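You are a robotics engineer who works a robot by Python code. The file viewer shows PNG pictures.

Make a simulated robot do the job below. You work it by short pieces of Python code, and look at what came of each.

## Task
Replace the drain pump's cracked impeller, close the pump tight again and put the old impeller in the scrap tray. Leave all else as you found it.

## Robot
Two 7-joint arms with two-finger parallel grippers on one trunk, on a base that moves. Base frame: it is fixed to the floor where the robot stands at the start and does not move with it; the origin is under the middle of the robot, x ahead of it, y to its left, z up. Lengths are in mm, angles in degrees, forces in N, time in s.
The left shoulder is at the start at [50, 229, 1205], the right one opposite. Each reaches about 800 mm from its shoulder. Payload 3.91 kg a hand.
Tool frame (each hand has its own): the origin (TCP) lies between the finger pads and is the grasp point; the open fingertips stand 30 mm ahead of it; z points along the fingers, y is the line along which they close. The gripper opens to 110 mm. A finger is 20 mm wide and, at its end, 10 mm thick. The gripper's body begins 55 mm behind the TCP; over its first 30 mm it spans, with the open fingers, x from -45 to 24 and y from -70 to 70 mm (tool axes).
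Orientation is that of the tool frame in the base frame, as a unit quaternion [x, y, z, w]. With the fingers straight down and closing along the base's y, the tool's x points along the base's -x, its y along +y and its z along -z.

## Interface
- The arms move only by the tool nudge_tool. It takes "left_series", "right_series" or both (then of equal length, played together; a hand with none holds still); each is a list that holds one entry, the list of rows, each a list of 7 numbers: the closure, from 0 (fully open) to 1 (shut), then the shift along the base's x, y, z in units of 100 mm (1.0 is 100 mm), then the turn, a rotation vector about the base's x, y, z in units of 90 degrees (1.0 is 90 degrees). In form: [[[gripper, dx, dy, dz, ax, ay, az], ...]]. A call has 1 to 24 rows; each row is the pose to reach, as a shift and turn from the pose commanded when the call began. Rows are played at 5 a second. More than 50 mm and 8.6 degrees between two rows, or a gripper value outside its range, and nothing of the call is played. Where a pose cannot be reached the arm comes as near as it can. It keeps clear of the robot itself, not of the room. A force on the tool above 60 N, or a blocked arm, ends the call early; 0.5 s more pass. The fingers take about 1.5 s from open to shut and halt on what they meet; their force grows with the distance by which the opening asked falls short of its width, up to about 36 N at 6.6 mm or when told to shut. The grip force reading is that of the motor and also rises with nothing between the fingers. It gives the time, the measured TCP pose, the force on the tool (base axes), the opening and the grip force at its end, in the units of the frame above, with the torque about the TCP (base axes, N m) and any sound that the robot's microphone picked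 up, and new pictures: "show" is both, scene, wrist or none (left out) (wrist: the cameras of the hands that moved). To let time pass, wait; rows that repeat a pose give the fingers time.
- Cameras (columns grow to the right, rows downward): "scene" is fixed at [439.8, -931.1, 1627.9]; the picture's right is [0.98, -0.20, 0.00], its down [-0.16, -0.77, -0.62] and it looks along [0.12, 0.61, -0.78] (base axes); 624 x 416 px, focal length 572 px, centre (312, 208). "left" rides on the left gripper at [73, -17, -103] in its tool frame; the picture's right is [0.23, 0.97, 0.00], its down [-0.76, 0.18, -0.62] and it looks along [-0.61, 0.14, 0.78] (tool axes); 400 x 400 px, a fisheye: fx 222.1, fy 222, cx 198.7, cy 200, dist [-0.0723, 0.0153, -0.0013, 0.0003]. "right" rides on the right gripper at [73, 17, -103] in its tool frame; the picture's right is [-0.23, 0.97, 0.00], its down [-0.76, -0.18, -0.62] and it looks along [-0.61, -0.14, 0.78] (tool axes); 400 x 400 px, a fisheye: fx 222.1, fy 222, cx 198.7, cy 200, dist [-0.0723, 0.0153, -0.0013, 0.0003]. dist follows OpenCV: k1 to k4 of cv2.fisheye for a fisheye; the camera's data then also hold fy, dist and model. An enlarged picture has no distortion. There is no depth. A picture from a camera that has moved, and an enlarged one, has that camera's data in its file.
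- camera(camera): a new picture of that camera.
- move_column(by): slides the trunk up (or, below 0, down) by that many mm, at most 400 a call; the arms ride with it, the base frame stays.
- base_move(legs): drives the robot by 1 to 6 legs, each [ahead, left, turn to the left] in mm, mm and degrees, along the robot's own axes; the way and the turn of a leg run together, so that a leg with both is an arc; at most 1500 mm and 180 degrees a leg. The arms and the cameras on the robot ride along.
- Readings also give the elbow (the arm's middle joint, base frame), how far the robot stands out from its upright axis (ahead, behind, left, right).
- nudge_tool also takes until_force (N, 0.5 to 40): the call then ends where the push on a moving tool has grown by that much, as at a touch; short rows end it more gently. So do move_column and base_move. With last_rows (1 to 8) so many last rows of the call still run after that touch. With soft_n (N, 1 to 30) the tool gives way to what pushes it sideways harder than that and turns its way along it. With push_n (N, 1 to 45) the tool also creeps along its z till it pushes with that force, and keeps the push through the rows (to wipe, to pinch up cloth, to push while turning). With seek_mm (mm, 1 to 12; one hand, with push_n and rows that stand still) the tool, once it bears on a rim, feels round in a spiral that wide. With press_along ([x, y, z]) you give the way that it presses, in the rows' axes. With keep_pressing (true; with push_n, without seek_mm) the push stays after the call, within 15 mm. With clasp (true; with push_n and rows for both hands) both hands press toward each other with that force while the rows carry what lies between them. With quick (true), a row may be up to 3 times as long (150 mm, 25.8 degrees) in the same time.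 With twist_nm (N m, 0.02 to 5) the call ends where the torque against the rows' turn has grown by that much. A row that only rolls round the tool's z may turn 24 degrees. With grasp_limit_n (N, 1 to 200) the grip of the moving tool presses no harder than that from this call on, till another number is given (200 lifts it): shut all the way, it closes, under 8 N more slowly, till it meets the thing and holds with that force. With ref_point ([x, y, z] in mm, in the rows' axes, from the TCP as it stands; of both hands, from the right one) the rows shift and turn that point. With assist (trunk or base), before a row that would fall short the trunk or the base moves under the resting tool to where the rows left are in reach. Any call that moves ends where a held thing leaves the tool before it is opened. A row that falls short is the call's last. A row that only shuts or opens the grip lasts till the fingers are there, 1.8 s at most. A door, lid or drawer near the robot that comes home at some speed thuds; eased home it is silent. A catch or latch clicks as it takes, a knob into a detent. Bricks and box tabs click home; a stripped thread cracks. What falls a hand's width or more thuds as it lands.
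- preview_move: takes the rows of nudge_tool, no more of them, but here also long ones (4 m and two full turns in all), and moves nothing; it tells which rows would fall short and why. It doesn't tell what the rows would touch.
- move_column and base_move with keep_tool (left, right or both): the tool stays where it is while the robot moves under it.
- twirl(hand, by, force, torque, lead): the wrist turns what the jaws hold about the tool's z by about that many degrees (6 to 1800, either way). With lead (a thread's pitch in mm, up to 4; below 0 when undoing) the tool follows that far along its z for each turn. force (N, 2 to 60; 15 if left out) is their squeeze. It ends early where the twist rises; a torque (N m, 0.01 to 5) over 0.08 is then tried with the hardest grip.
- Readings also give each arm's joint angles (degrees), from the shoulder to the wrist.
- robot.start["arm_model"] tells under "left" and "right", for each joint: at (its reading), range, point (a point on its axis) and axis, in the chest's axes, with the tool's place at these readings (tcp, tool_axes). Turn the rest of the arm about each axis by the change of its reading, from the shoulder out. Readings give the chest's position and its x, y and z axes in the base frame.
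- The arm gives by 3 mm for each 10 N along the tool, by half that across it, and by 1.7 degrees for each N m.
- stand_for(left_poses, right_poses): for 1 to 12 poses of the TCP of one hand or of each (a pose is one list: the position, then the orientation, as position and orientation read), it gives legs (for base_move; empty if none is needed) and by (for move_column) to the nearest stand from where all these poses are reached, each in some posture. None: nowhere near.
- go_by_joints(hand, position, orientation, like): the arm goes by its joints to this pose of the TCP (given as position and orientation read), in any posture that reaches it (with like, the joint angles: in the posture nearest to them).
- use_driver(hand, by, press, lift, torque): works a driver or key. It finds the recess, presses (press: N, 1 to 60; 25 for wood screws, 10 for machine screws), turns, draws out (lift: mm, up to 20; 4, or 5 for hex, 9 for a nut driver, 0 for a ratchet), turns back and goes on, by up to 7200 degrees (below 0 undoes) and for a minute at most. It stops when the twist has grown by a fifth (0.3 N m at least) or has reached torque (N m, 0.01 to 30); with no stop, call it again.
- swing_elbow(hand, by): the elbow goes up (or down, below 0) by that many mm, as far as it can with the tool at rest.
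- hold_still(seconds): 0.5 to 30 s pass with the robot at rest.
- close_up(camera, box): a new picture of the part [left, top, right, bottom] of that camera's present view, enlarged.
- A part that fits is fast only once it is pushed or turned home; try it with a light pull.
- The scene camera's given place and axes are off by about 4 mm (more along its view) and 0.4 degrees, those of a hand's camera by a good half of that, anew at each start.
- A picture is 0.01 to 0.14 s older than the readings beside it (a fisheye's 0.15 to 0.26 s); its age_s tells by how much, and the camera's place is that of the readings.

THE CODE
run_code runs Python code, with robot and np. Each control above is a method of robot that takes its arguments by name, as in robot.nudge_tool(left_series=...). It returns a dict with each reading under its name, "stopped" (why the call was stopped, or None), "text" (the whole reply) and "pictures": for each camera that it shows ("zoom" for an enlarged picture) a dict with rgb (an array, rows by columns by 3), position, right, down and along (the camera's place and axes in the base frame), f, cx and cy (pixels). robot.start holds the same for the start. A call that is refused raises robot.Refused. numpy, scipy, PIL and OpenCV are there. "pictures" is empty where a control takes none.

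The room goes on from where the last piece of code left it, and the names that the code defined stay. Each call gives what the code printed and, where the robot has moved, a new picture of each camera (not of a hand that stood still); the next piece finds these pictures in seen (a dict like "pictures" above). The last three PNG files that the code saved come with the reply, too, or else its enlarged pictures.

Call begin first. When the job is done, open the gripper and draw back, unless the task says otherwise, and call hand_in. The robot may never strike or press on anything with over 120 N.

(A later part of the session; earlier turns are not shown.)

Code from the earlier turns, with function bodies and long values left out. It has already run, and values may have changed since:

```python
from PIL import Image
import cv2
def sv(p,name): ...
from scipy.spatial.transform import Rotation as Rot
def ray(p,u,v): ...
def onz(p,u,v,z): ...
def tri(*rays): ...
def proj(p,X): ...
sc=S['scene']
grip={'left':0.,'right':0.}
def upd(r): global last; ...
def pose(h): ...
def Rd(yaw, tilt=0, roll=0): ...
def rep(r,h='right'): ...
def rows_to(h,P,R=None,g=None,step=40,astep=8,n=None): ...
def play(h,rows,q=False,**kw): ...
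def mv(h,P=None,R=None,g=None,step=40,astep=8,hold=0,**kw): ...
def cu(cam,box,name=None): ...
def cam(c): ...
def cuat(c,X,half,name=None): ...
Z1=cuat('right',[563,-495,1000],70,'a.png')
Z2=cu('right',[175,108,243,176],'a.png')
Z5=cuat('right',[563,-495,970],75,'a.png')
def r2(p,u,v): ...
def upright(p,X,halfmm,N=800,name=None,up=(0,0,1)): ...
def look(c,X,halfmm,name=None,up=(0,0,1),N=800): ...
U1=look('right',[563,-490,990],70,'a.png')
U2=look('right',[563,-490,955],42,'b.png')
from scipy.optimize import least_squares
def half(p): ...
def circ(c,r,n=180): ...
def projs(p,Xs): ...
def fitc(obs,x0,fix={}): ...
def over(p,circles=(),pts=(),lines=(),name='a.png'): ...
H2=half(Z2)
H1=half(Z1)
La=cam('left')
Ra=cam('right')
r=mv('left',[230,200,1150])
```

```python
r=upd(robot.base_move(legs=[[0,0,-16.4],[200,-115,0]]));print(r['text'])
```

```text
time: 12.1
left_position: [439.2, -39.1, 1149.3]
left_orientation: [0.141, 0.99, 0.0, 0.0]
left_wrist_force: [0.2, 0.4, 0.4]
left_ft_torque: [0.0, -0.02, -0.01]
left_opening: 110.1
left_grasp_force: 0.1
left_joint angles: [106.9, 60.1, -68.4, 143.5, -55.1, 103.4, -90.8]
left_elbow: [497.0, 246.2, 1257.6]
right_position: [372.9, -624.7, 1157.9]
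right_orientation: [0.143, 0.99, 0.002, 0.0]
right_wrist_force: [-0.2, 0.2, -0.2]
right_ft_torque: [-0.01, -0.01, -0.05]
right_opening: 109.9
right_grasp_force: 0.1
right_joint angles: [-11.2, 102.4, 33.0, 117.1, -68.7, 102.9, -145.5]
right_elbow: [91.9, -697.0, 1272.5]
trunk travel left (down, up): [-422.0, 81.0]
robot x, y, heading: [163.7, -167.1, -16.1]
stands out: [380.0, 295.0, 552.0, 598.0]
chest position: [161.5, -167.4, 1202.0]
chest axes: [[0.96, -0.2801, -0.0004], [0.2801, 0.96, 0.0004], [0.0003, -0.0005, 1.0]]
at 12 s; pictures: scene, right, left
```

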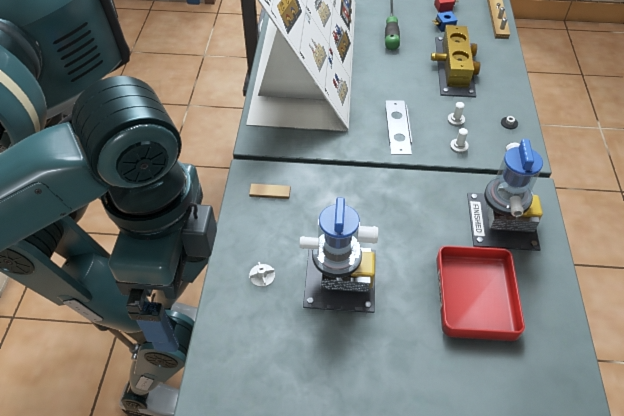

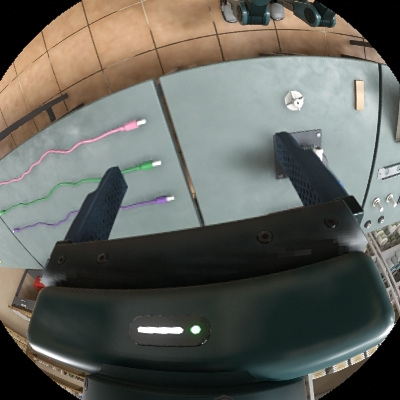

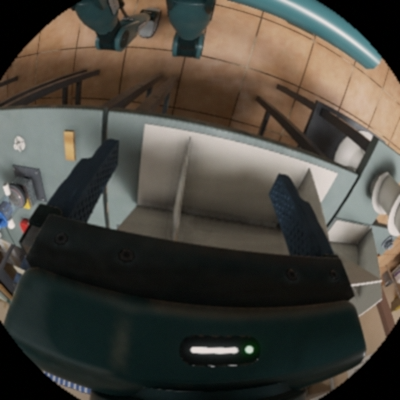

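```python
AX=np.array([567.3,-494.0])
def yawnow(h='right'):
    M=pose(h)[1].as_matrix();return np.degrees(np.arctan2(-M[0,1],M[1,1]))
def turn_to(P,y0,y1,g=None,astep=20,**kw):
    # roll about the vertical from y0 to y1 in pieces
    n=int(np.ceil(abs(y1-y0)/150))
    for i in range(1,n+1):
        rows=rows_to('right',None,Rd(y0+(y1-y0)*i/n),g,astep=8)
        p,_=pose('right');d=(np.array(P)-p)/100
        for k,rr in enumerate(rows): rr[1:4]=list(d*(k+1)/len(rows))
        r=play('right',rows,q=(i<n),**kw)
        if r['stopped']: break
    return r
views=[]
def snap(X,halfmm,name=None,N=800):
    p,R=pose('right'); q=look('right',X,halfmm,name,up=-R.as_matrix()[:,0]+np.array([0,0,.3]),N=N); q['tp']=p;q['tR']=R; return q
r=mv('right',[*AX,1150],Rd(-16))
r=mv('right',[*AX,1105],Rd(-16),hold=2)
V1=snap([*AX,940],80,'a.png')
r=turn_to([*AX,1105],-16,-106); r=mv('right',[*AX,1105],Rd(-106),hold=2)
V2=snap([*AX,940],80,'b.png')
r=turn_to([*AX,1105],-106,-196); r=mv('right',[*AX,1105],Rd(-196),hold=2)
V3=snap([*AX,940],80,'c.png')
print(r['right_joint angles'],r['right_elbow'])
```

```text
t=13.7 stop=None pos=[ 566.  -493.5 1150. ] yaw=-15.9 z=[-0.0, -0.002, -1.0] F=[-0.9, 0.6, -0.1] T=[0.0, -0.02, 0.02] open=109.9 g=0.0
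    right joints allow a turn about the tool's z of : [310.0, -40.0]
t=14.7 stop=None pos=[ 567.7 -494.3 1105. ] yaw=-16.0 z=[0.002, -0.0, -1.0] F=[0.3, -0.2, -0.7] T=[-0.02, 0.03, 0.01] open=109.9 g=0.1
    left_mean force : [-0.13, -0.16, 0.02]
    right_mean force : [-0.1, -0.25, -0.31]
    right joints allow a turn about the tool's z of : [310.0, -40.0]
t=17.5 stop=None pos=[ 568.1 -494.3 1104.9] yaw=-106.3 z=[0.0, 0.0, -1.0] F=[-0.4, -0.2, -1.0] T=[0.0, 0.02, 0.01] open=109.9 g=0.0
    right joints allow a turn about the tool's z of : [220.0, -130.0]
t=18.2 stop=None pos=[ 566.4 -494.  1106.2] yaw=-106.1 z=[0.003, -0.0, -1.0] F=[0.8, 0.3, -0.1] T=[0.01, 0.0, -0.05] open=109.9 g=0.1
    left_mean force : [-0.08, -0.29, 0.18]
    right_mean force : [-0.23, 0.24, 0.01]
    right joints allow a turn about the tool's z of : [220.0, -130.0]
t=21.1 stop=None pos=[ 567.2 -494.2 1103.5] yaw=164.3 z=[-0.002, 0.0, -1.0] F=[-0.3, 0.2, -0.1] T=[-0.03, -0.02, -0.01] open=109.9 g=0.1
    right joints allow a turn about the tool's z of : [130.0, -220.0]
t=21.8 stop=None pos=[ 568.  -492.7 1105. ] yaw=164.3 z=[-0.002, 0.0, -1.0] F=[-0.3, -0.3, 0.8] T=[-0.01, 0.0, -0.01] open=109.9 g=0.1
    left_mean force : [-0.16, 0.03, -0.24]
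    right_mean force : [0.05, 0.2, -0.15]
    right joints allow a turn about the tool's z of : [130.0, -220.0]
[-50.4, 145.3, 50.7, 94.4, -58.5, 75.7, 44.0] [302.1, -617.5, 1360.2]
at 22 s; pictures: scene, right, a.png, b.png, c.png
```

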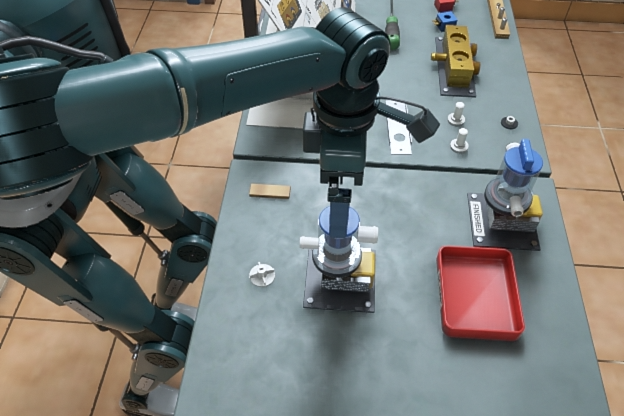

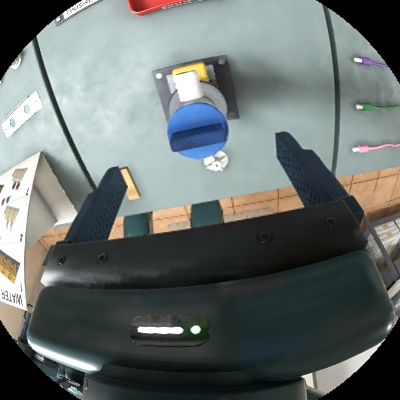

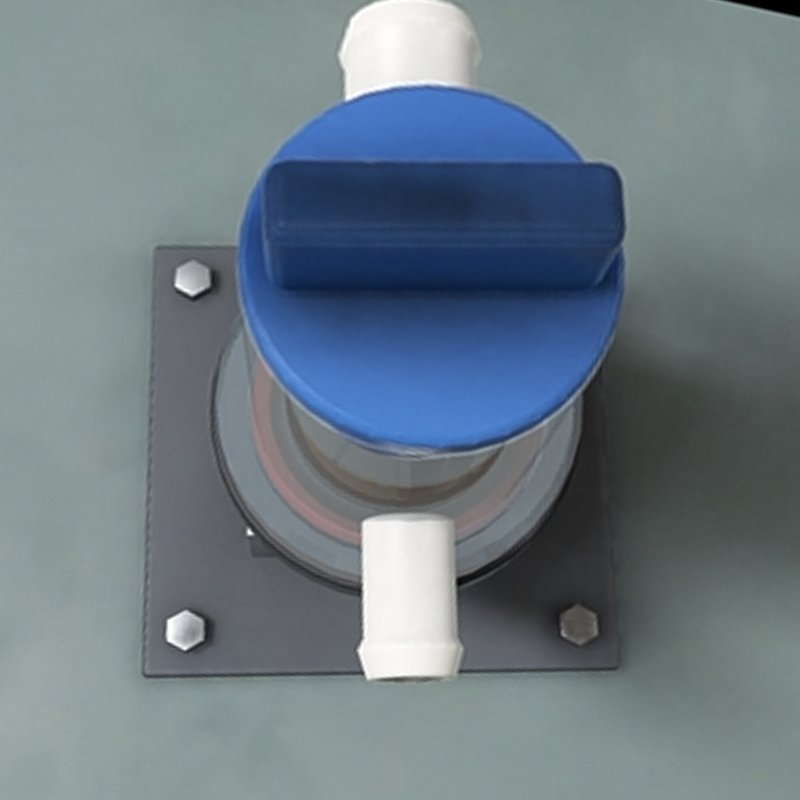

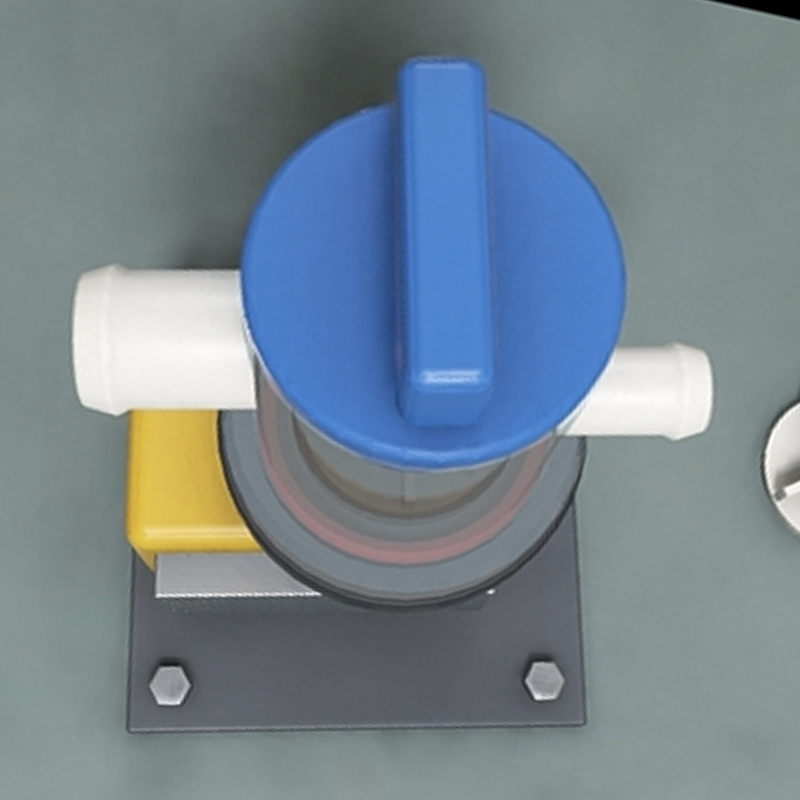

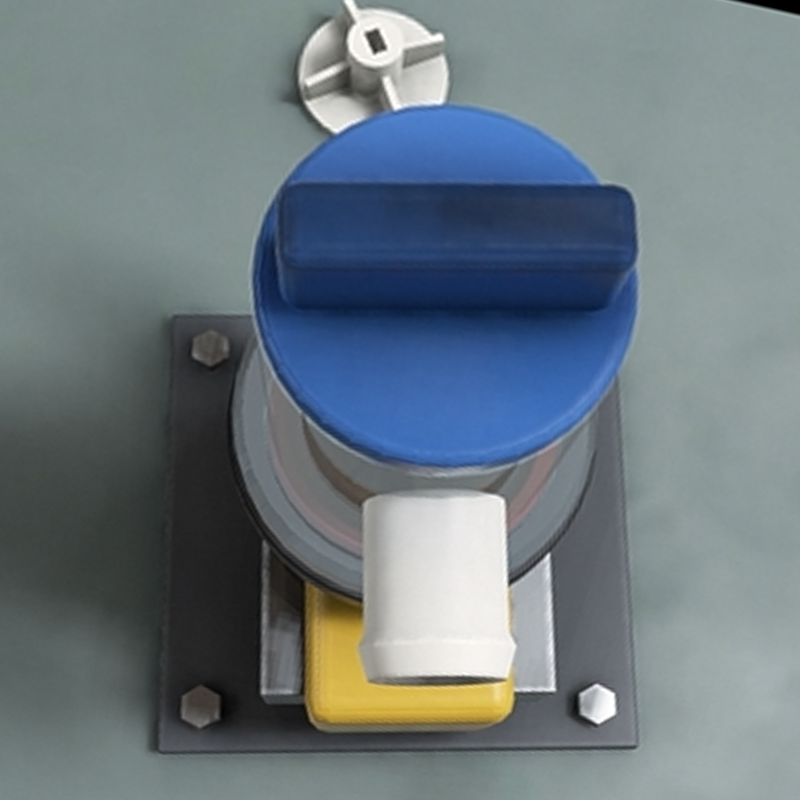

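```python
Rc_nom=None
def tool_of(p):  # tool pose from an unrotated right-camera picture
    Cm=np.c_[p['right'],p['down'],p['along']]; R=Rot.from_matrix(Cm@CN.T); return p['position']-R.apply(PN),R
c0=cam('right');tp,tR=pose('right')
CN=tR.inv().as_matrix()@np.c_[c0['right'],c0['down'],c0['along']];PN=tR.inv().apply(c0['position']-tp);print(CN,PN)
H5=half(Z5)
for q in (H2,H5,H1): q['tp'],q['tR']=tool_of(q)
for q in (U1,U2): q['tp'],q['tR']=H5['tp'],H5['tR']
def corr(p,x):
    D=p['tR']*Rot.from_rotvec(x[:3],degrees=True)*p['tR'].inv();q=dict(p)
    for k in('right','down','along'): q[k]=D.apply(p[k])
    q['position']=p['position']+p['tR'].apply(x[3:6]);return q
obs=[(H2,0,(42,143)),(H2,1,(627,38)),(H2,2,(665,547)),(H2,3,(152,630)),(H5,0,(140,124)),(H5,1,(510,30)),(H5,2,(496,227)),
(V1,1,(186,629)),(V1,0,(579,624)),(V1,2,(193,277)),(V2,2,(170,685)),(V2,1,(544,680)),(V3,3,(201,705)),(V3,2,(597,703)),(V3,0,(210,347))]
B0=np.array([[518.65,-527.5,884],[544.2,-440.9,884],[626,-464.3,884],[600.8,-551.4,884]])
def res(x,ob=obs):
    B=x[6:].reshape(-1,3);out=[]
    for p,i,uv in ob:
        q=corr(p,x);out+=list((projs(q,[B[i]])[0]-uv)*np.linalg.norm(B[i]-q['position'])/q['f']/0.3)
    return np.r_[out,x[:3]/.3,x[3:6]/2]
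s=least_squares(res,np.r_[np.zeros(6),B0.ravel()]);CAL=s.x[:6];print(CAL,s.x[6:].reshape(-1,3),s.fun*.3)
capobs=[(V1,[(238,268),(625,272),(430,86),(320,125)]),(V2,[(243,285),(626,280),(300,150),(560,138)]),(V3,[(256,290),(637,285),(445,105),(330,142)])]
print(fitc([(corr(p,CAL),pts) for p,pts in capobs],[567,-494,1022.5,27.5],{2:1022.5}))
for p,pts in capobs: print(fitc([(corr(p,CAL),pts)],[567,-494,1022.5,27.5],{2:1022.5}))
```

```text
[[-0.23 -0.76 -0.6 ]
 [ 0.97 -0.18 -0.14]
 [ 0.   -0.62  0.78]] [  72.53   15.89 -101.94]
[ 0.31 -0.01  0.41 -6.72  3.16  2.56] [[ 523.46 -526.38  888.74]
 [ 548.48 -441.    889.57]
 [ 628.4  -464.61  889.96]
 [ 603.21 -549.92  891.07]] [ 0.07 -0.16 -0.03 -0.29  0.34 -0.12  0.44 -0.04  0.74 -0.29  0.73  0.01
  0.23 -0.1   1.07 -0.23  1.05 -0.17  1.22 -0.18 -0.16  0.09 -0.12  0.14
 -0.43 -0.07  0.47 -0.21 -0.04 -0.05  0.31 -0.01  0.41 -1.01  0.47  0.38]
(array([ 568.86, -493.18, 1022.5 ,   27.95]), array([ 0.62, -1.84,  1.44,  0.71, -1.  , -1.  ,  0.65,  1.86, -0.72,
       -1.67,  0.92,  0.54]))
(array([ 570.85, -492.64, 1022.5 ,   27.26]), array([ 0.21, -0.11,  0.49, -0.57]))
(array([ 567.77, -496.17, 1022.5 ,   26.98]), array([ 0.29, -0.28, -0.44,  0.45]))
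(array([ 566.7 , -493.07, 1022.5 ,   26.74]), array([ 0.06, -0.03,  0.14, -0.17]))
at 22 s; pictures: none, as the robot has not moved
```

```python
AX=np.array([568.2,-493.4])
r=mv('right',[*AX,1070],Rd(-196),g=0.2,hold=1)
r=mv('right',[*AX,1000],Rd(-196),step=10,until_force=4,hold=1)
G0=snap([*AX,1000],60,'a.png')
U=look('scene',[*AX,1000],90,'b.png')
```

```text
t=22.6 stop=None pos=[ 567.5 -492.8 1069.5] yaw=163.7 z=[0.006, -0.003, -1.0] F=[-0.1, -0.6, -0.3] T=[-0.03, 0.01, -0.02] open=88.1 g=0.0
    right joints allow a turn about the tool's z of : [120.0, -220.0]
t=25.7 stop=None pos=[ 569.8 -495.2 1000.9] yaw=164.1 z=[-0.004, 0.003, -1.0] F=[0.0, 0.3, -0.4] T=[-0.01, -0.01, 0.0] open=88.1 g=0.2
    right joints allow a turn about the tool's z of : [120.0, -220.0]
at 26 s; pictures: scene, right, a.png, b.png
```

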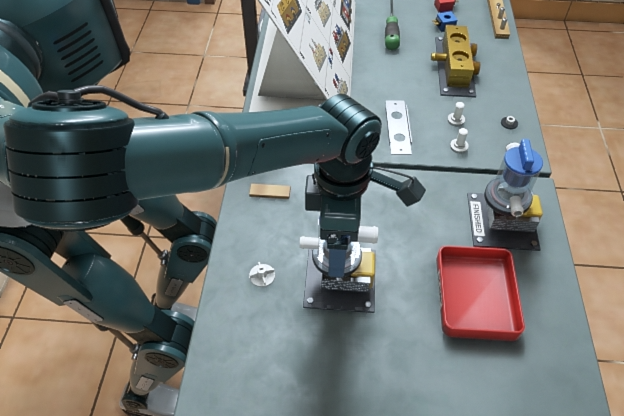

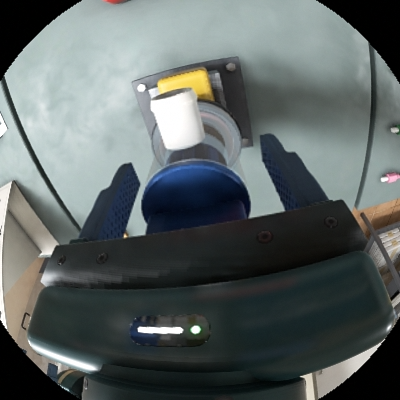

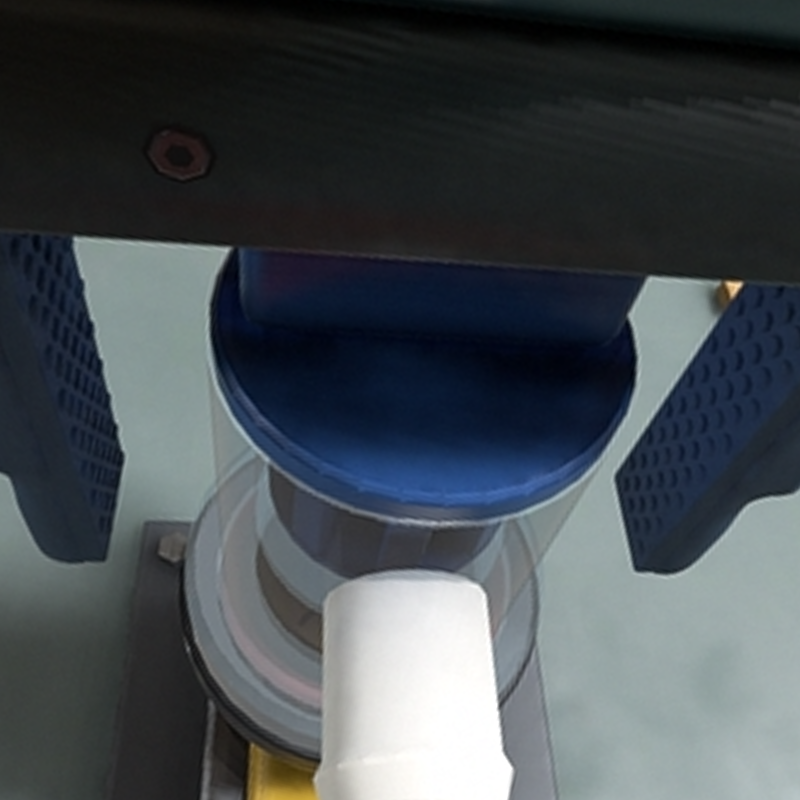

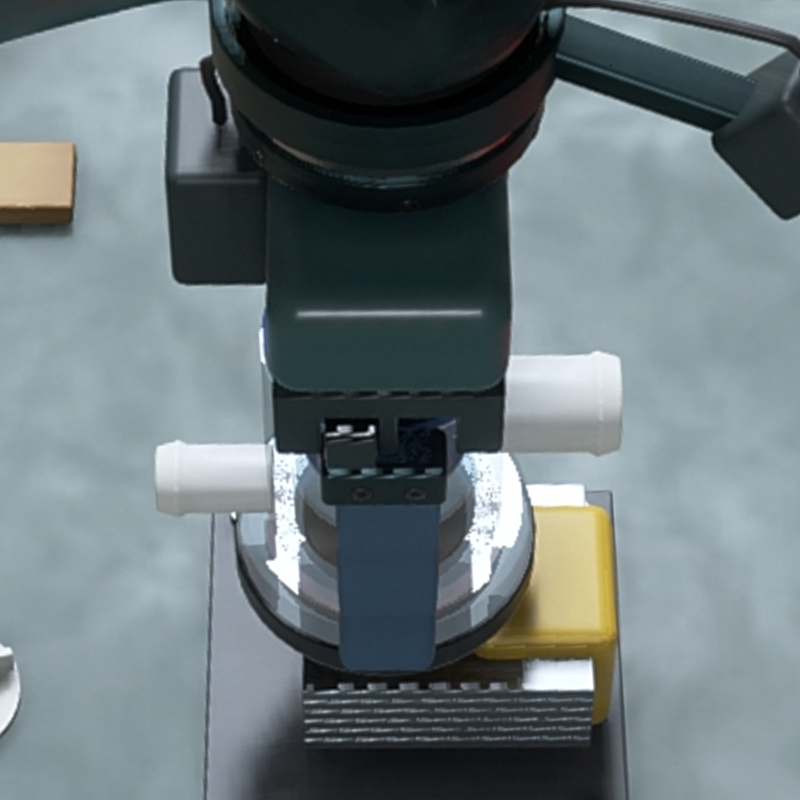

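```python
# track the commanded pose of the right hand
cmd={'p':pose('right')[0],'R':pose('right')[1]};resid=[]
def go(P=None,R=None,g=None,step=40,astep=8,hold=0,q=False,n=None,**kw):
    d=np.array(P,float)-cmd['p'] if P is not None else np.zeros(3)
    rv=(R*cmd['R'].inv()).as_rotvec(degrees=True) if R is not None else np.zeros(3)
    if n is None: n=int(max(1,np.ceil(np.linalg.norm(d)/step),np.ceil(np.linalg.norm(rv)/astep)))
    assert n+hold<=24,n
    g=grip['right'] if g is None else g
    rows=[[g,*(d*i/n/100),*(rv*i/n/90)] for i in range(1,n+1)];rows+=[rows[-1]]*hold
    r=play('right',rows,q=q,**kw)
    p,Rm=pose('right')
    if r['stopped'] or any(k in kw for k in('soft_n','push_n','seek_mm')):
        cmd['p'],cmd['R']=p,Rm;resid.clear()
    else:
        cmd['p']=cmd['p']+d;cmd['R']=Rot.from_rotvec(rv,degrees=True)*cmd['R']
        resid.append(np.r_[p-cmd['p'],(Rm*cmd['R'].inv()).as_rotvec(degrees=True)])
        if not q: print('    resid',resid[-1])
    return r
def rebase():
    m=np.mean(resid,0);cmd['p']=cmd['p']+m[:3];cmd['R']=Rot.from_rotvec(m[3:],degrees=True)*cmd['R'];print('rebase',m,'sd',np.std(resid,0));resid.clear()
for z in(1003,1000,1003,1000,1003,1000): go([*AX,z],Rd(-196),q=True,hold=1)
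print(np.array(resid));rebase()
r=go([*AX,1000],Rd(-196),hold=1)
r=go(g=1.0,hold=3,grasp_limit_n=15)
```

```text
[[-1.1   0.4   1.7  -0.13 -0.1  -0.1 ]
 [-0.1  -0.6   0.4  -0.    0.   -0.1 ]
 [-0.3   0.8   0.6   0.   -0.   -0.1 ]
 [-0.3   1.    1.   -0.    0.   -0.1 ]
 [-0.3   1.1   1.   -0.    0.   -0.1 ]
 [ 0.   -0.9   0.    0.   -0.   -0.1 ]]
rebase [-0.35  0.3   0.78 -0.02 -0.02 -0.1 ] sd [0.35 0.78 0.54 0.05 0.04 0.  ]
t=29.6 stop=None pos=[ 567.1 -493.9  999.1] yaw=163.9 z=[0.0, -0.0, -1.0] F=[-0.4, 0.0, 0.5] T=[-0.03, 0.0, -0.01] open=88.1 g=0.0
    right joints allow a turn about the tool's z of : [120.0, -220.0]
    resid [-1.1 -0.5 -0.9 -0.   0.  -0.1]
t=32.4 stop=None pos=[ 568.4 -495.   999.6] yaw=163.9 z=[-0.0, -0.002, -1.0] F=[-0.9, -2.5, -0.3] T=[0.03, 0.0, 0.02] open=54.5 g=14.0
    left_mean force : [-0.2, 0.1, -0.1]
    right_mean force : [-0.33, -0.96, 0.14]
    right joints allow a turn about the tool's z of : [120.0, -220.0]
    resid [ 0.2  -1.6  -0.4  -0.11  0.02 -0.1 ]
at 32 s; pictures: scene, right
```

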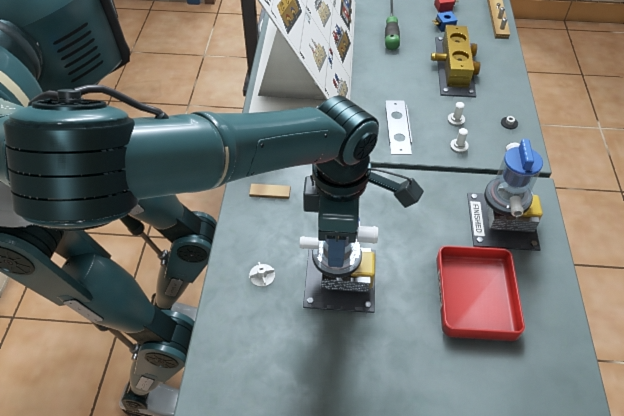

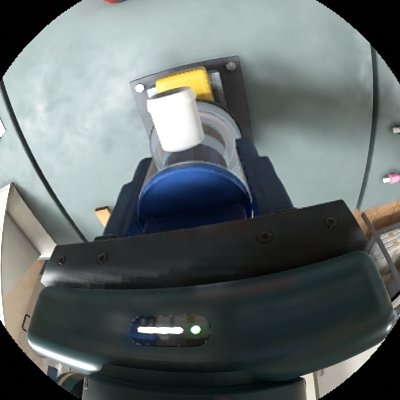

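```python
r=go(g=1.0,hold=2,grasp_limit_n=200)
for y in(-193,-190,-186,-180):
    r=go(None,Rd(y),astep=2,twist_nm=1.5)
    if r['stopped']: break
print(r['text'])
U=look('scene',[*AX,1000],90,'b.png')
```

```text
t=33.1 stop=None pos=[ 568.4 -495.   999.6] yaw=163.9 z=[-0.0, -0.002, -1.0] F=[-0.2, -2.8, 0.8] T=[0.03, -0.02, 0.01] open=54.7 g=35.1
    left_mean force : [-0.08, -0.08, -0.4]
    right_mean force : [-0.51, -2.89, 0.09]
    right joints allow a turn about the tool's z of : [120.0, -220.0]
    resid [ 0.2  -1.6  -0.4  -0.11  0.02 -0.1 ]
t=33.8 stop=None pos=[ 568.4 -495.   999.7] yaw=165.9 z=[0.002, -0.002, -1.0] F=[-1.3, -3.3, -0.1] T=[0.02, 0.05, -0.43] open=54.7 g=34.9
    right joints allow a turn about the tool's z of : [120.0, -220.0]
    resid [ 0.2  -1.6  -0.3  -0.13 -0.1  -1.14]
t=34.4 stop=None pos=[ 568.4 -495.1  999.7] yaw=168.9 z=[0.002, -0.002, -1.0] F=[-0.7, -2.5, 0.5] T=[0.02, 0.0, -0.43] open=54.7 g=35.0
    right joints allow a turn about the tool's z of : [130.0, -210.0]
    resid [ 0.2  -1.7  -0.3  -0.12 -0.1  -1.14]
t=35.2 stop=None pos=[ 568.3 -495.2  999.8] yaw=173.1 z=[0.002, -0.0, -1.0] F=[-1.1, -2.4, 0.4] T=[0.05, -0.03, -0.36] open=54.7 g=35.0
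    right joints allow a turn about the tool's z of : [130.0, -210.0]
    resid [ 0.1  -1.8  -0.2  -0.01 -0.11 -0.88]
t=36.2 stop=None pos=[ 568.3 -495.3  999.9] yaw=179.2 z=[0.002, -0.002, -1.0] F=[-0.8, -2.5, 0.0] T=[0.02, -0.02, -0.26] open=54.7 g=35.1
    right joints allow a turn about the tool's z of : [140.0, -200.0]
    resid [ 0.1  -1.9  -0.1  -0.11 -0.11 -0.8 ]
time: 36.2
left_position: [439.2, -39.4, 1149.3]
left_orientation: [0.142, 0.99, 0.0, 0.0]
left_wrist_force: [0.5, -0.8, 0.0]
left_ft_torque: [-0.01, 0.01, 0.04]
left_opening: 110.1
left_grasp_force: 0.0
left_joint angles: [106.8, 60.2, -68.5, 143.5, -55.2, 103.4, -90.8]
left_elbow: [500.4, 241.8, 1259.5]
right_position: [568.3, -495.3, 999.9]
right_orientation: [1.0, -0.007, 0.001, 0.001]
right_wrist_force: [-0.8, -2.5, 0.0]
right_ft_torque: [0.02, -0.02, -0.26]
right_opening: 54.7
right_grasp_force: 35.1
right_joint angles: [-61.9, 145.2, 47.8, 97.2, -68.3, 63.9, 33.4]
right_elbow: [328.5, -624.2, 1313.6]
right joints allow a turn about the tool's z of: [140.0, -200.0]
trunk travel left (down, up): [-422.0, 81.0]
robot x, y, heading: [164.1, -167.5, -16.1]
stands out: [583.0, 295.0, 552.0, 469.0]
chest position: [159.7, -165.9, 1202.2]
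chest axes: [[0.96, -0.2801, 0.0], [0.2801, 0.96, 0.0004], [-0.0001, -0.0003, 1.0]]
at 36 s; pictures: scene, right, b.png
```

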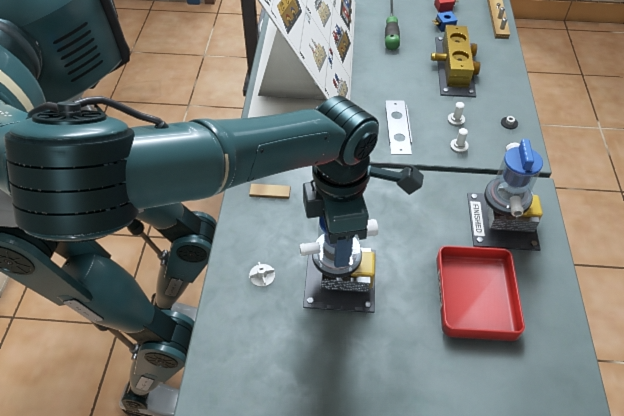

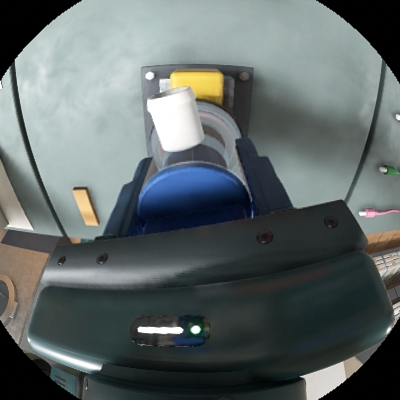

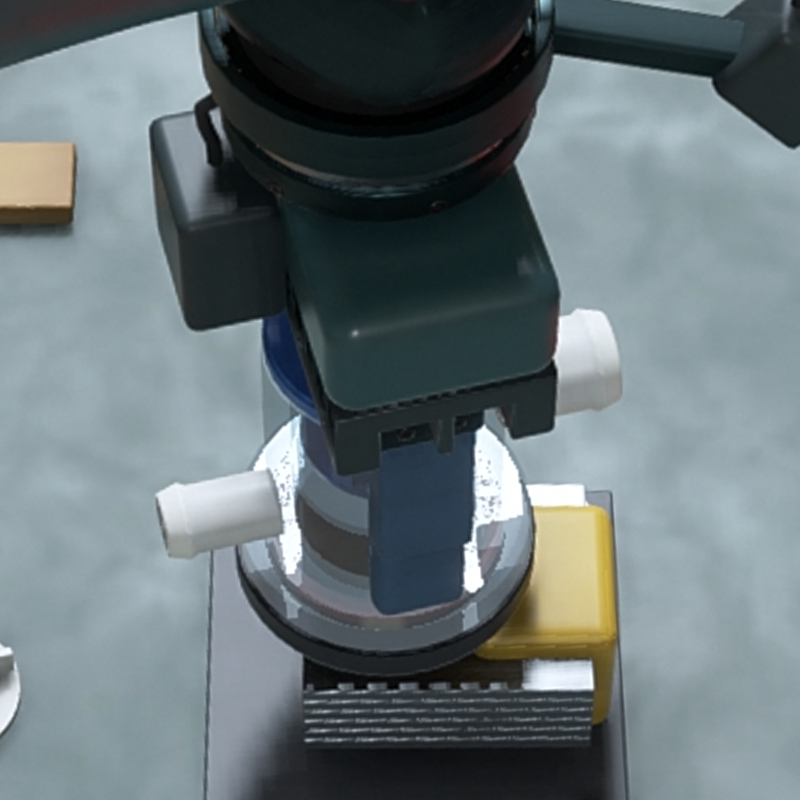

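```python
def mf(r): return np.array(r.get('right_mean force',r['right_wrist_force']))
def short(r,tag=''):
    extra={k:v for k,v in r.items() if k not in robot.start and 'mean force' not in k and 'joints allow' not in k}
    print(tag,'cmd',cmd['p'],'pos',pose('right')[0],'yaw %.1f'%yawnow(),'F',mf(r),'T',r['right_ft_torque'],'op',r['right_opening'],r['stopped'] or '',extra or '')
for y in range(-165,-89,15):
    r=go(None,Rd(y),astep=4,twist_nm=0.8,q=True);short(r,y)
    if r['stopped']: break
```

```text
-165 cmd [ 568.2 -493.4 1000. ] pos [ 567.9 -494.3  999.2] yaw -165.2 F [-1.6 -6.   0.9] T [0.06, -0.02, -0.04] op 54.7  
-150 cmd [ 568.2 -493.4 1000. ] pos [ 568.  -494.6  999.5] yaw -150.1 F [-2.  -5.7  0. ] T [0.08, 0.0, -0.07] op 54.7  
-135 cmd [ 568.2 -493.4 1000. ] pos [ 568.3 -494.8 1000.2] yaw -135.2 F [-1.7 -5.4  1.4] T [0.01, 0.04, -0.02] op 54.7  
-120 cmd [ 568.2 -493.4 1000. ] pos [ 568.5 -495.  1000.5] yaw -120.4 F [ 1.9 -6.   2.4] T [0.01, 0.07, -0.07] op 54.7  
-105 cmd [ 568.2 -493.4 1000. ] pos [ 568.8 -495.1 1000.7] yaw -105.4 F [ 1.  -6.5  1.4] T [0.03, 0.04, -0.05] op 54.7  
-90 cmd [ 568.2 -493.4 1000. ] pos [ 568.1 -495.6 1001.1] yaw -90.2 F [ 0.9 -5.9  1.1] T [-0.03, 0.04, -0.08] op 54.7
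at 43 s; pictures: scene, right
```

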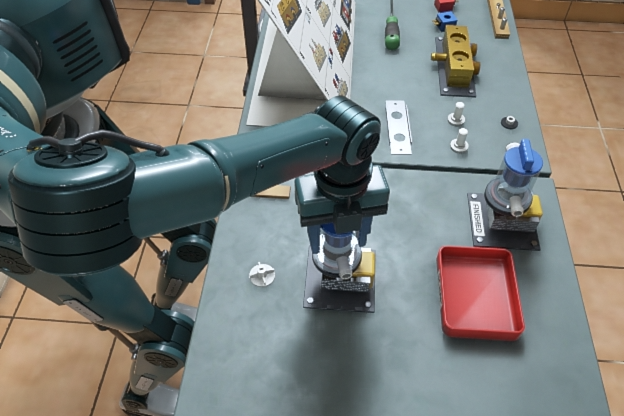

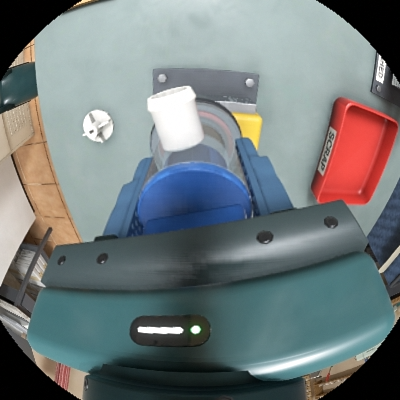

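```python
AX=np.array([568.2,-494.3])
r=go([*AX,1000.5],hold=3,q=True);short(r)
r=go([*AX,1001.5],hold=3,q=True);short(r)
r=go([*AX,1002.5],hold=3,q=True);short(r)
r=go([*AX,1001.5],hold=3,q=True);short(r)
U=look('scene',[*AX,960],55,'b.png')
```

```text
cmd [ 568.2 -494.3 1000.5] pos [ 568.1 -495.6 1001.1] yaw -90.2 F [ 1.09 -6.6   1.83] T [-0.04, -0.04, -0.06] op 54.7  
 cmd [ 568.2 -494.3 1001.5] pos [ 568.1 -495.6 1001.1] yaw -90.0 F [ 1.49 -3.96 -0.23] T [0.05, 0.07, -0.01] op 54.7  
 cmd [ 568.2 -494.3 1002.5] pos [ 568.1 -495.6 1001.1] yaw -90.0 F [ 1.74 -5.61 -2.15] T [0.24, 0.14, 0.08] op 54.7  
 cmd [ 568.2 -494.3 1001.5] pos [ 568.1 -495.6 1001.1] yaw -90.0 F [ 1.62 -5.67 -1.63] T [-0.15, -0.16, -0.03] op 54.7
at 47 s; pictures: scene, b.png
```

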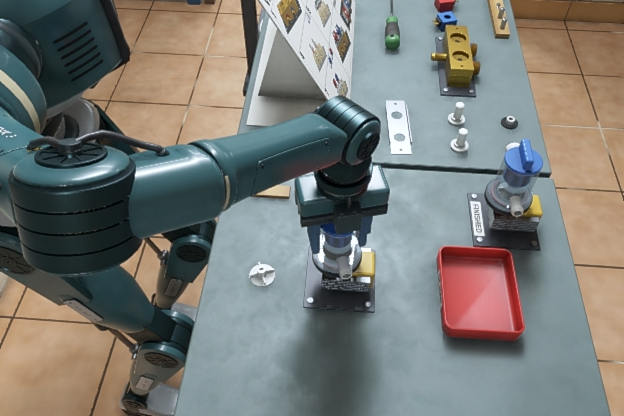

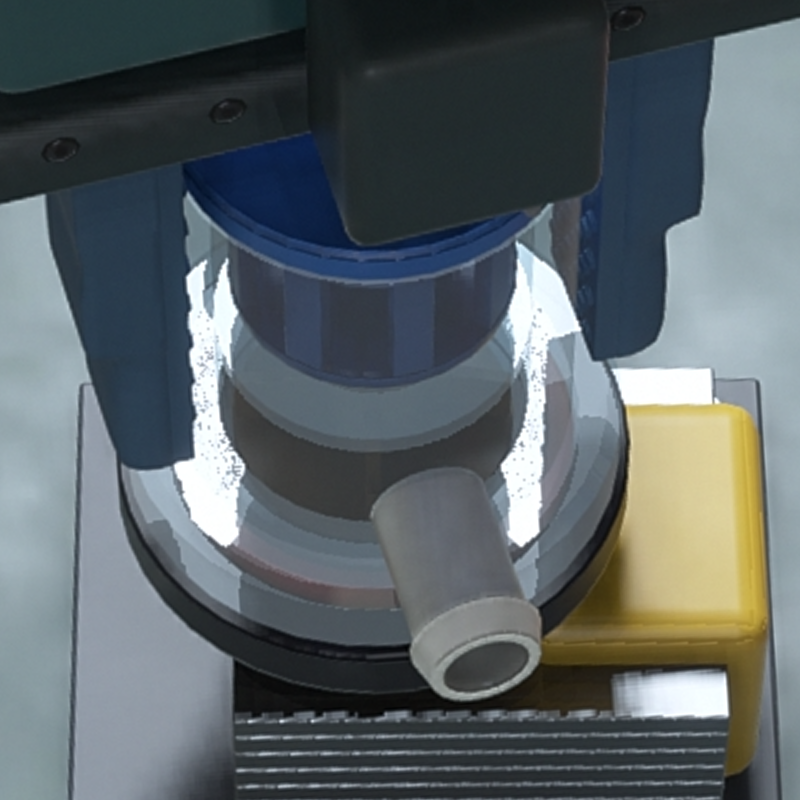

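```python
AX=np.array([568.3,-494.9]);z=1002.0
for y in range(-76,-15,20):
    z+=0.2
    r=go([*AX,z],Rd(y),astep=5,twist_nm=0.8,hold=2,q=True);short(r,y)
    if r['stopped']: break
print(r["right joints allow a turn about the tool's z of"])
U=look('scene',[*AX,960],55,'b.png')
```

```text
-76 cmd [ 568.3 -494.9 1002.2] pos [ 568.4 -495.6 1001.3] yaw -76.2 F [ 2.38 -3.83 -2.04] T [-0.01, 0.0, -0.05] op 54.7  
-56 cmd [ 568.3 -494.9 1002.4] pos [ 569.4 -496.  1001. ] yaw -56.3 F [ 4.46 -3.86 -2.14] T [-0.02, 0.03, -0.04] op 54.7  
-36 cmd [ 568.3 -494.9 1002.6] pos [ 569.7 -495.7 1001.3] yaw -36.2 F [ 4.91 -1.62 -2.77] T [0.0, 0.06, -0.04] op 54.7  
-16 cmd [ 568.3 -494.9 1002.8] pos [ 568.5 -494.3 1001.7] yaw -16.0 F [ 3.66 -1.74 -0.53] T [-0.07, -0.1, 0.0] op 54.7  
[300.0, -40.0]
at 52 s; pictures: scene, right, b.png
```

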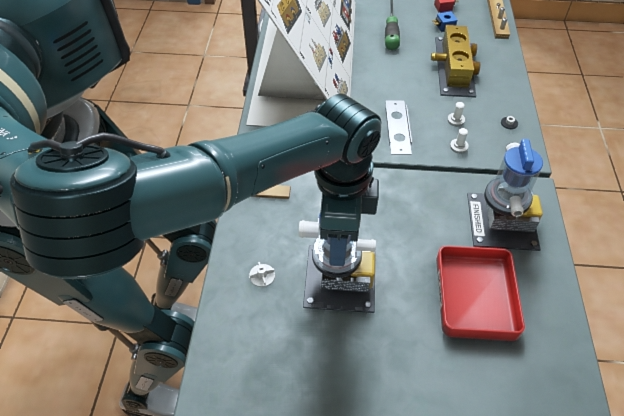

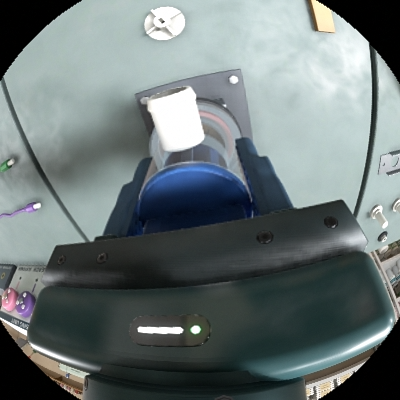

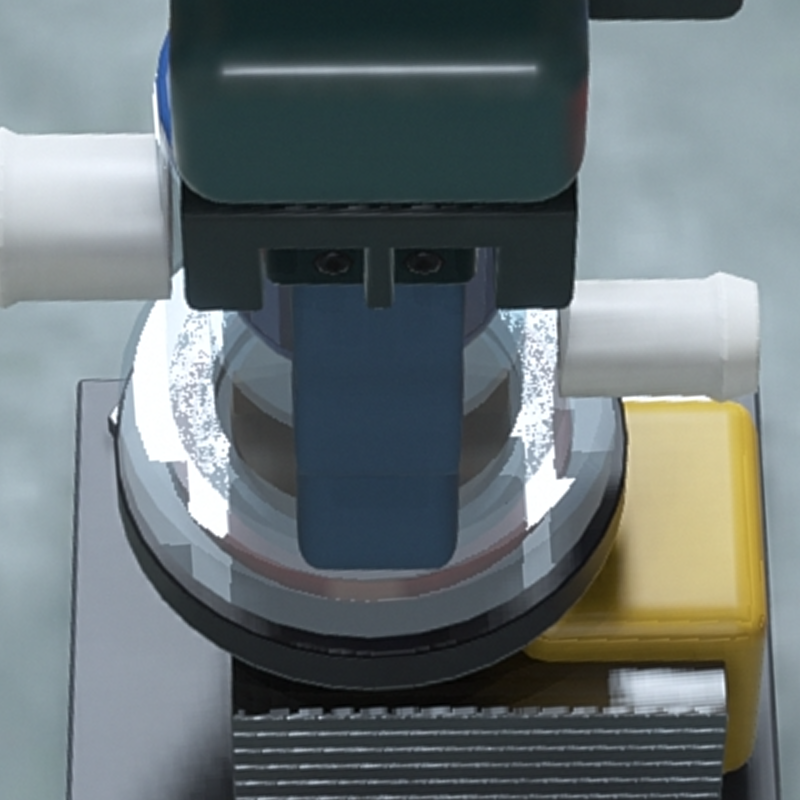

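```python
AX=np.array([568.7,-494.8])
for z in (1004,1005.5):
    r=go([*AX,z],hold=3,q=True);short(r)
```

```text
cmd [ 568.7 -494.8 1004. ] pos [ 569.2 -495.1 1004.9] yaw -16.0 F [ 2.39  0.15 -1.5 ] T [-0.03, -0.1, -0.02] op 54.7  
 cmd [ 568.7 -494.8 1005.5] pos [ 567.6 -494.7 1005.6] yaw -16.0 F [-0.02  0.11 -1.01] T [0.02, -0.01, 0.03] op 54.7
at 54 s; pictures: scene
```

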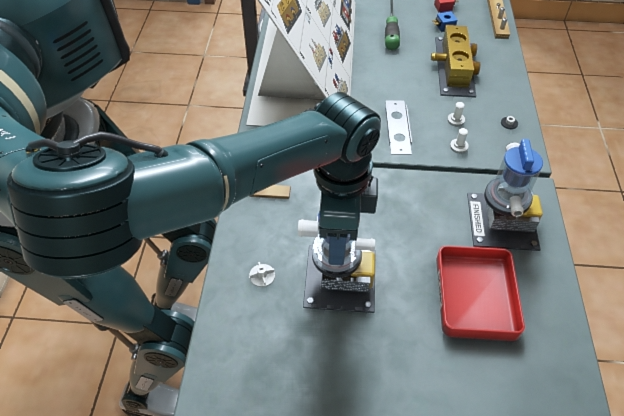

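```python
r=go([*AX,1012],step=2,hold=2,q=True);short(r)
Ua=look('scene',[*AX,960],55,'a.png')
r=go([*AX,1065],step=6,hold=2,q=True);short(r)
Ub=look('scene',[*AX,985],80,'b.png')
HH=snap([*AX,1000],70,'c.png')
```

```text
cmd [ 568.7 -494.8 1012. ] pos [ 567.7 -495.4 1011.4] yaw -16.0 F [ 0.02  0.09 -0.99] T [0.03, 0.0, 0.02] op 54.7  
 cmd [ 568.7 -494.8 1065. ] pos [ 568.5 -495.2 1064.6] yaw -16.0 F [ 0.22 -0.41 -1.03] T [0.0, 0.03, 0.01] op 54.7
at 57 s; pictures: scene, right, a.png, b.png, c.png
```

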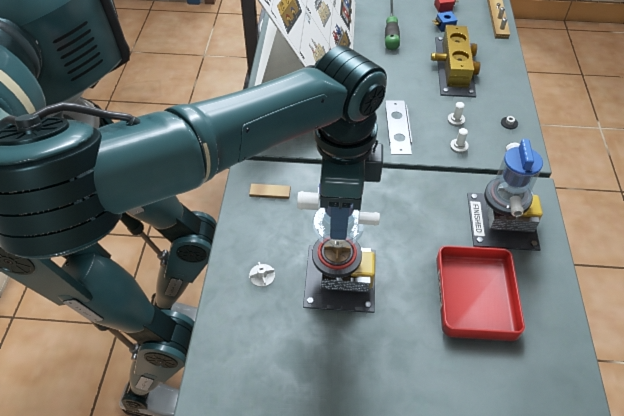

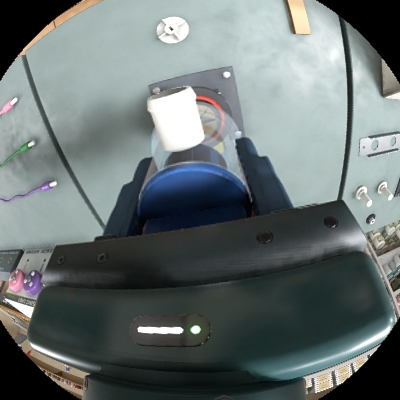

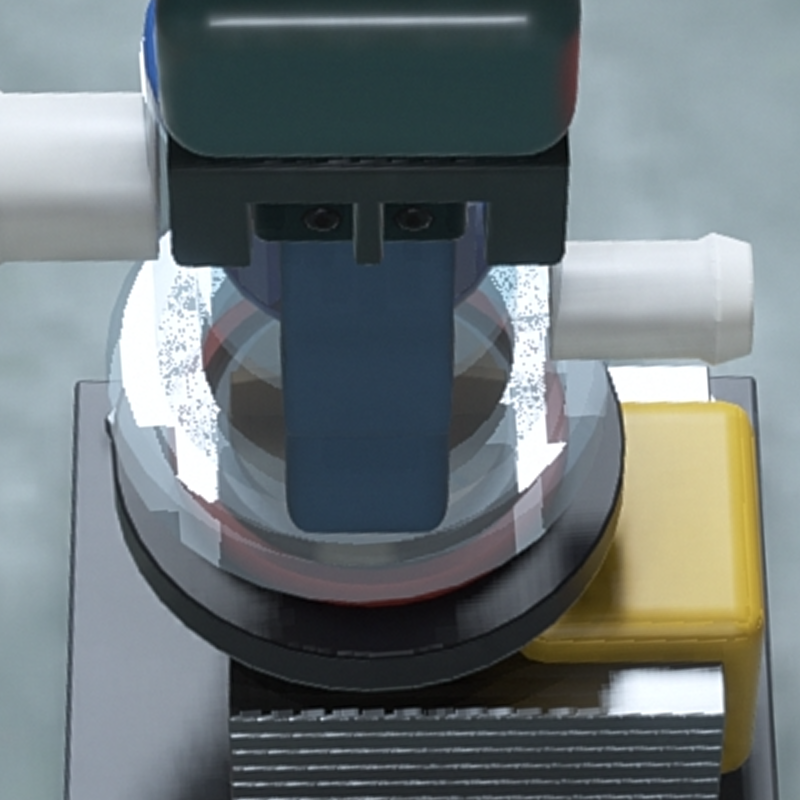

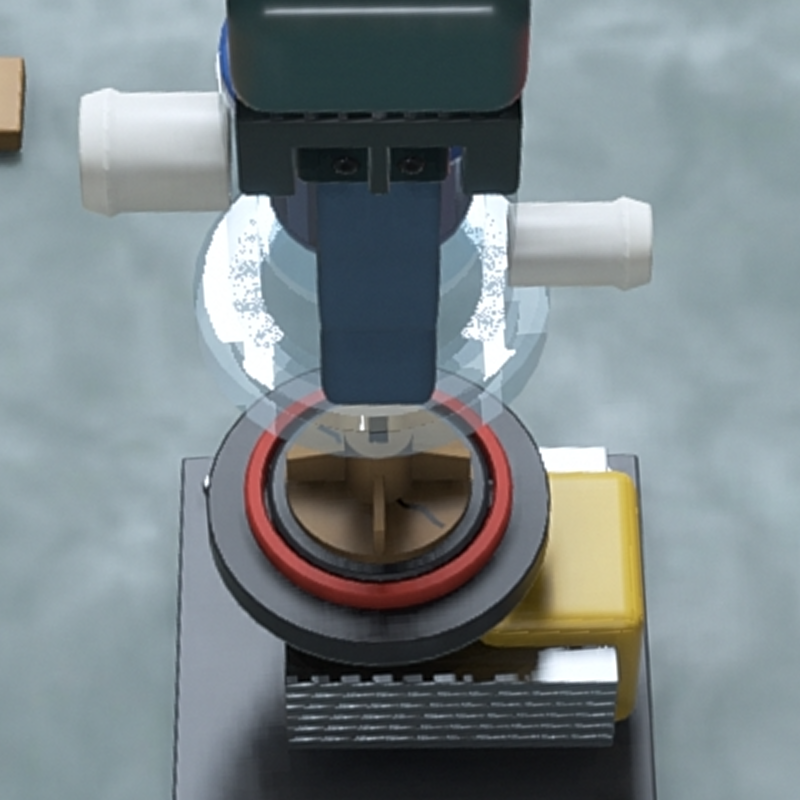

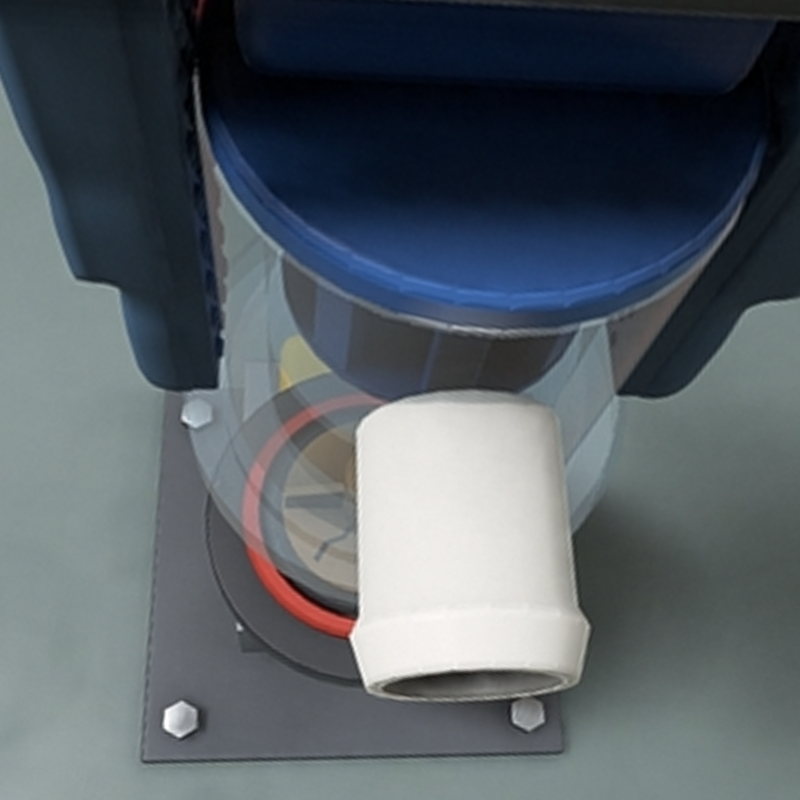

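```python
HP=np.array([522.,-655.])
r=go([*HP,1065],step=30,q=True);short(r)
r=go([*HP,950],step=25,hold=1,q=True);short(r)
r=go([*HP,922],step=2,until_force=3,q=True);short(r)
r=go(hold=3,q=True);short(r)
U=look('scene',[*HP,920],90,'b.png')
```

```text
cmd [ 522. -655. 1065.] pos [ 522.2 -655.7 1063.1] yaw -16.0 F [-0.2 -0.5 -0.6] T [-0.01, -0.02, 0.0] op 54.7  
 cmd [ 522. -655.  950.] pos [ 521.1 -655.2  949.2] yaw -16.0 F [-0.2 -0.1 -1.7] T [0.02, -0.02, 0.02] op 54.7  
 cmd [ 522.1 -654.4  930.8] pos [ 522.1 -654.4  930.8] yaw -16.0 F [ 0.2  0.5 -0.2] T [-0.04, 0.02, -0.02] op 54.7 stopped in row 12 (right hand): the force on the tool changed by as much as was asked; the commanded pose now lies on the row's line, as far along as the tool got {'stopped in row 12 (right hand)': "the force on the tool changed by as much as was asked; the commanded pose now lies on the row's line, as far along as the tool got"}
 cmd [ 522.1 -654.4  930.8] pos [ 522.9 -654.5  931.5] yaw -16.0 F [ 0.22 -0.28 -0.12] T [0.01, 0.04, -0.01] op 54.7
at 64 s; pictures: scene, right, b.png
```

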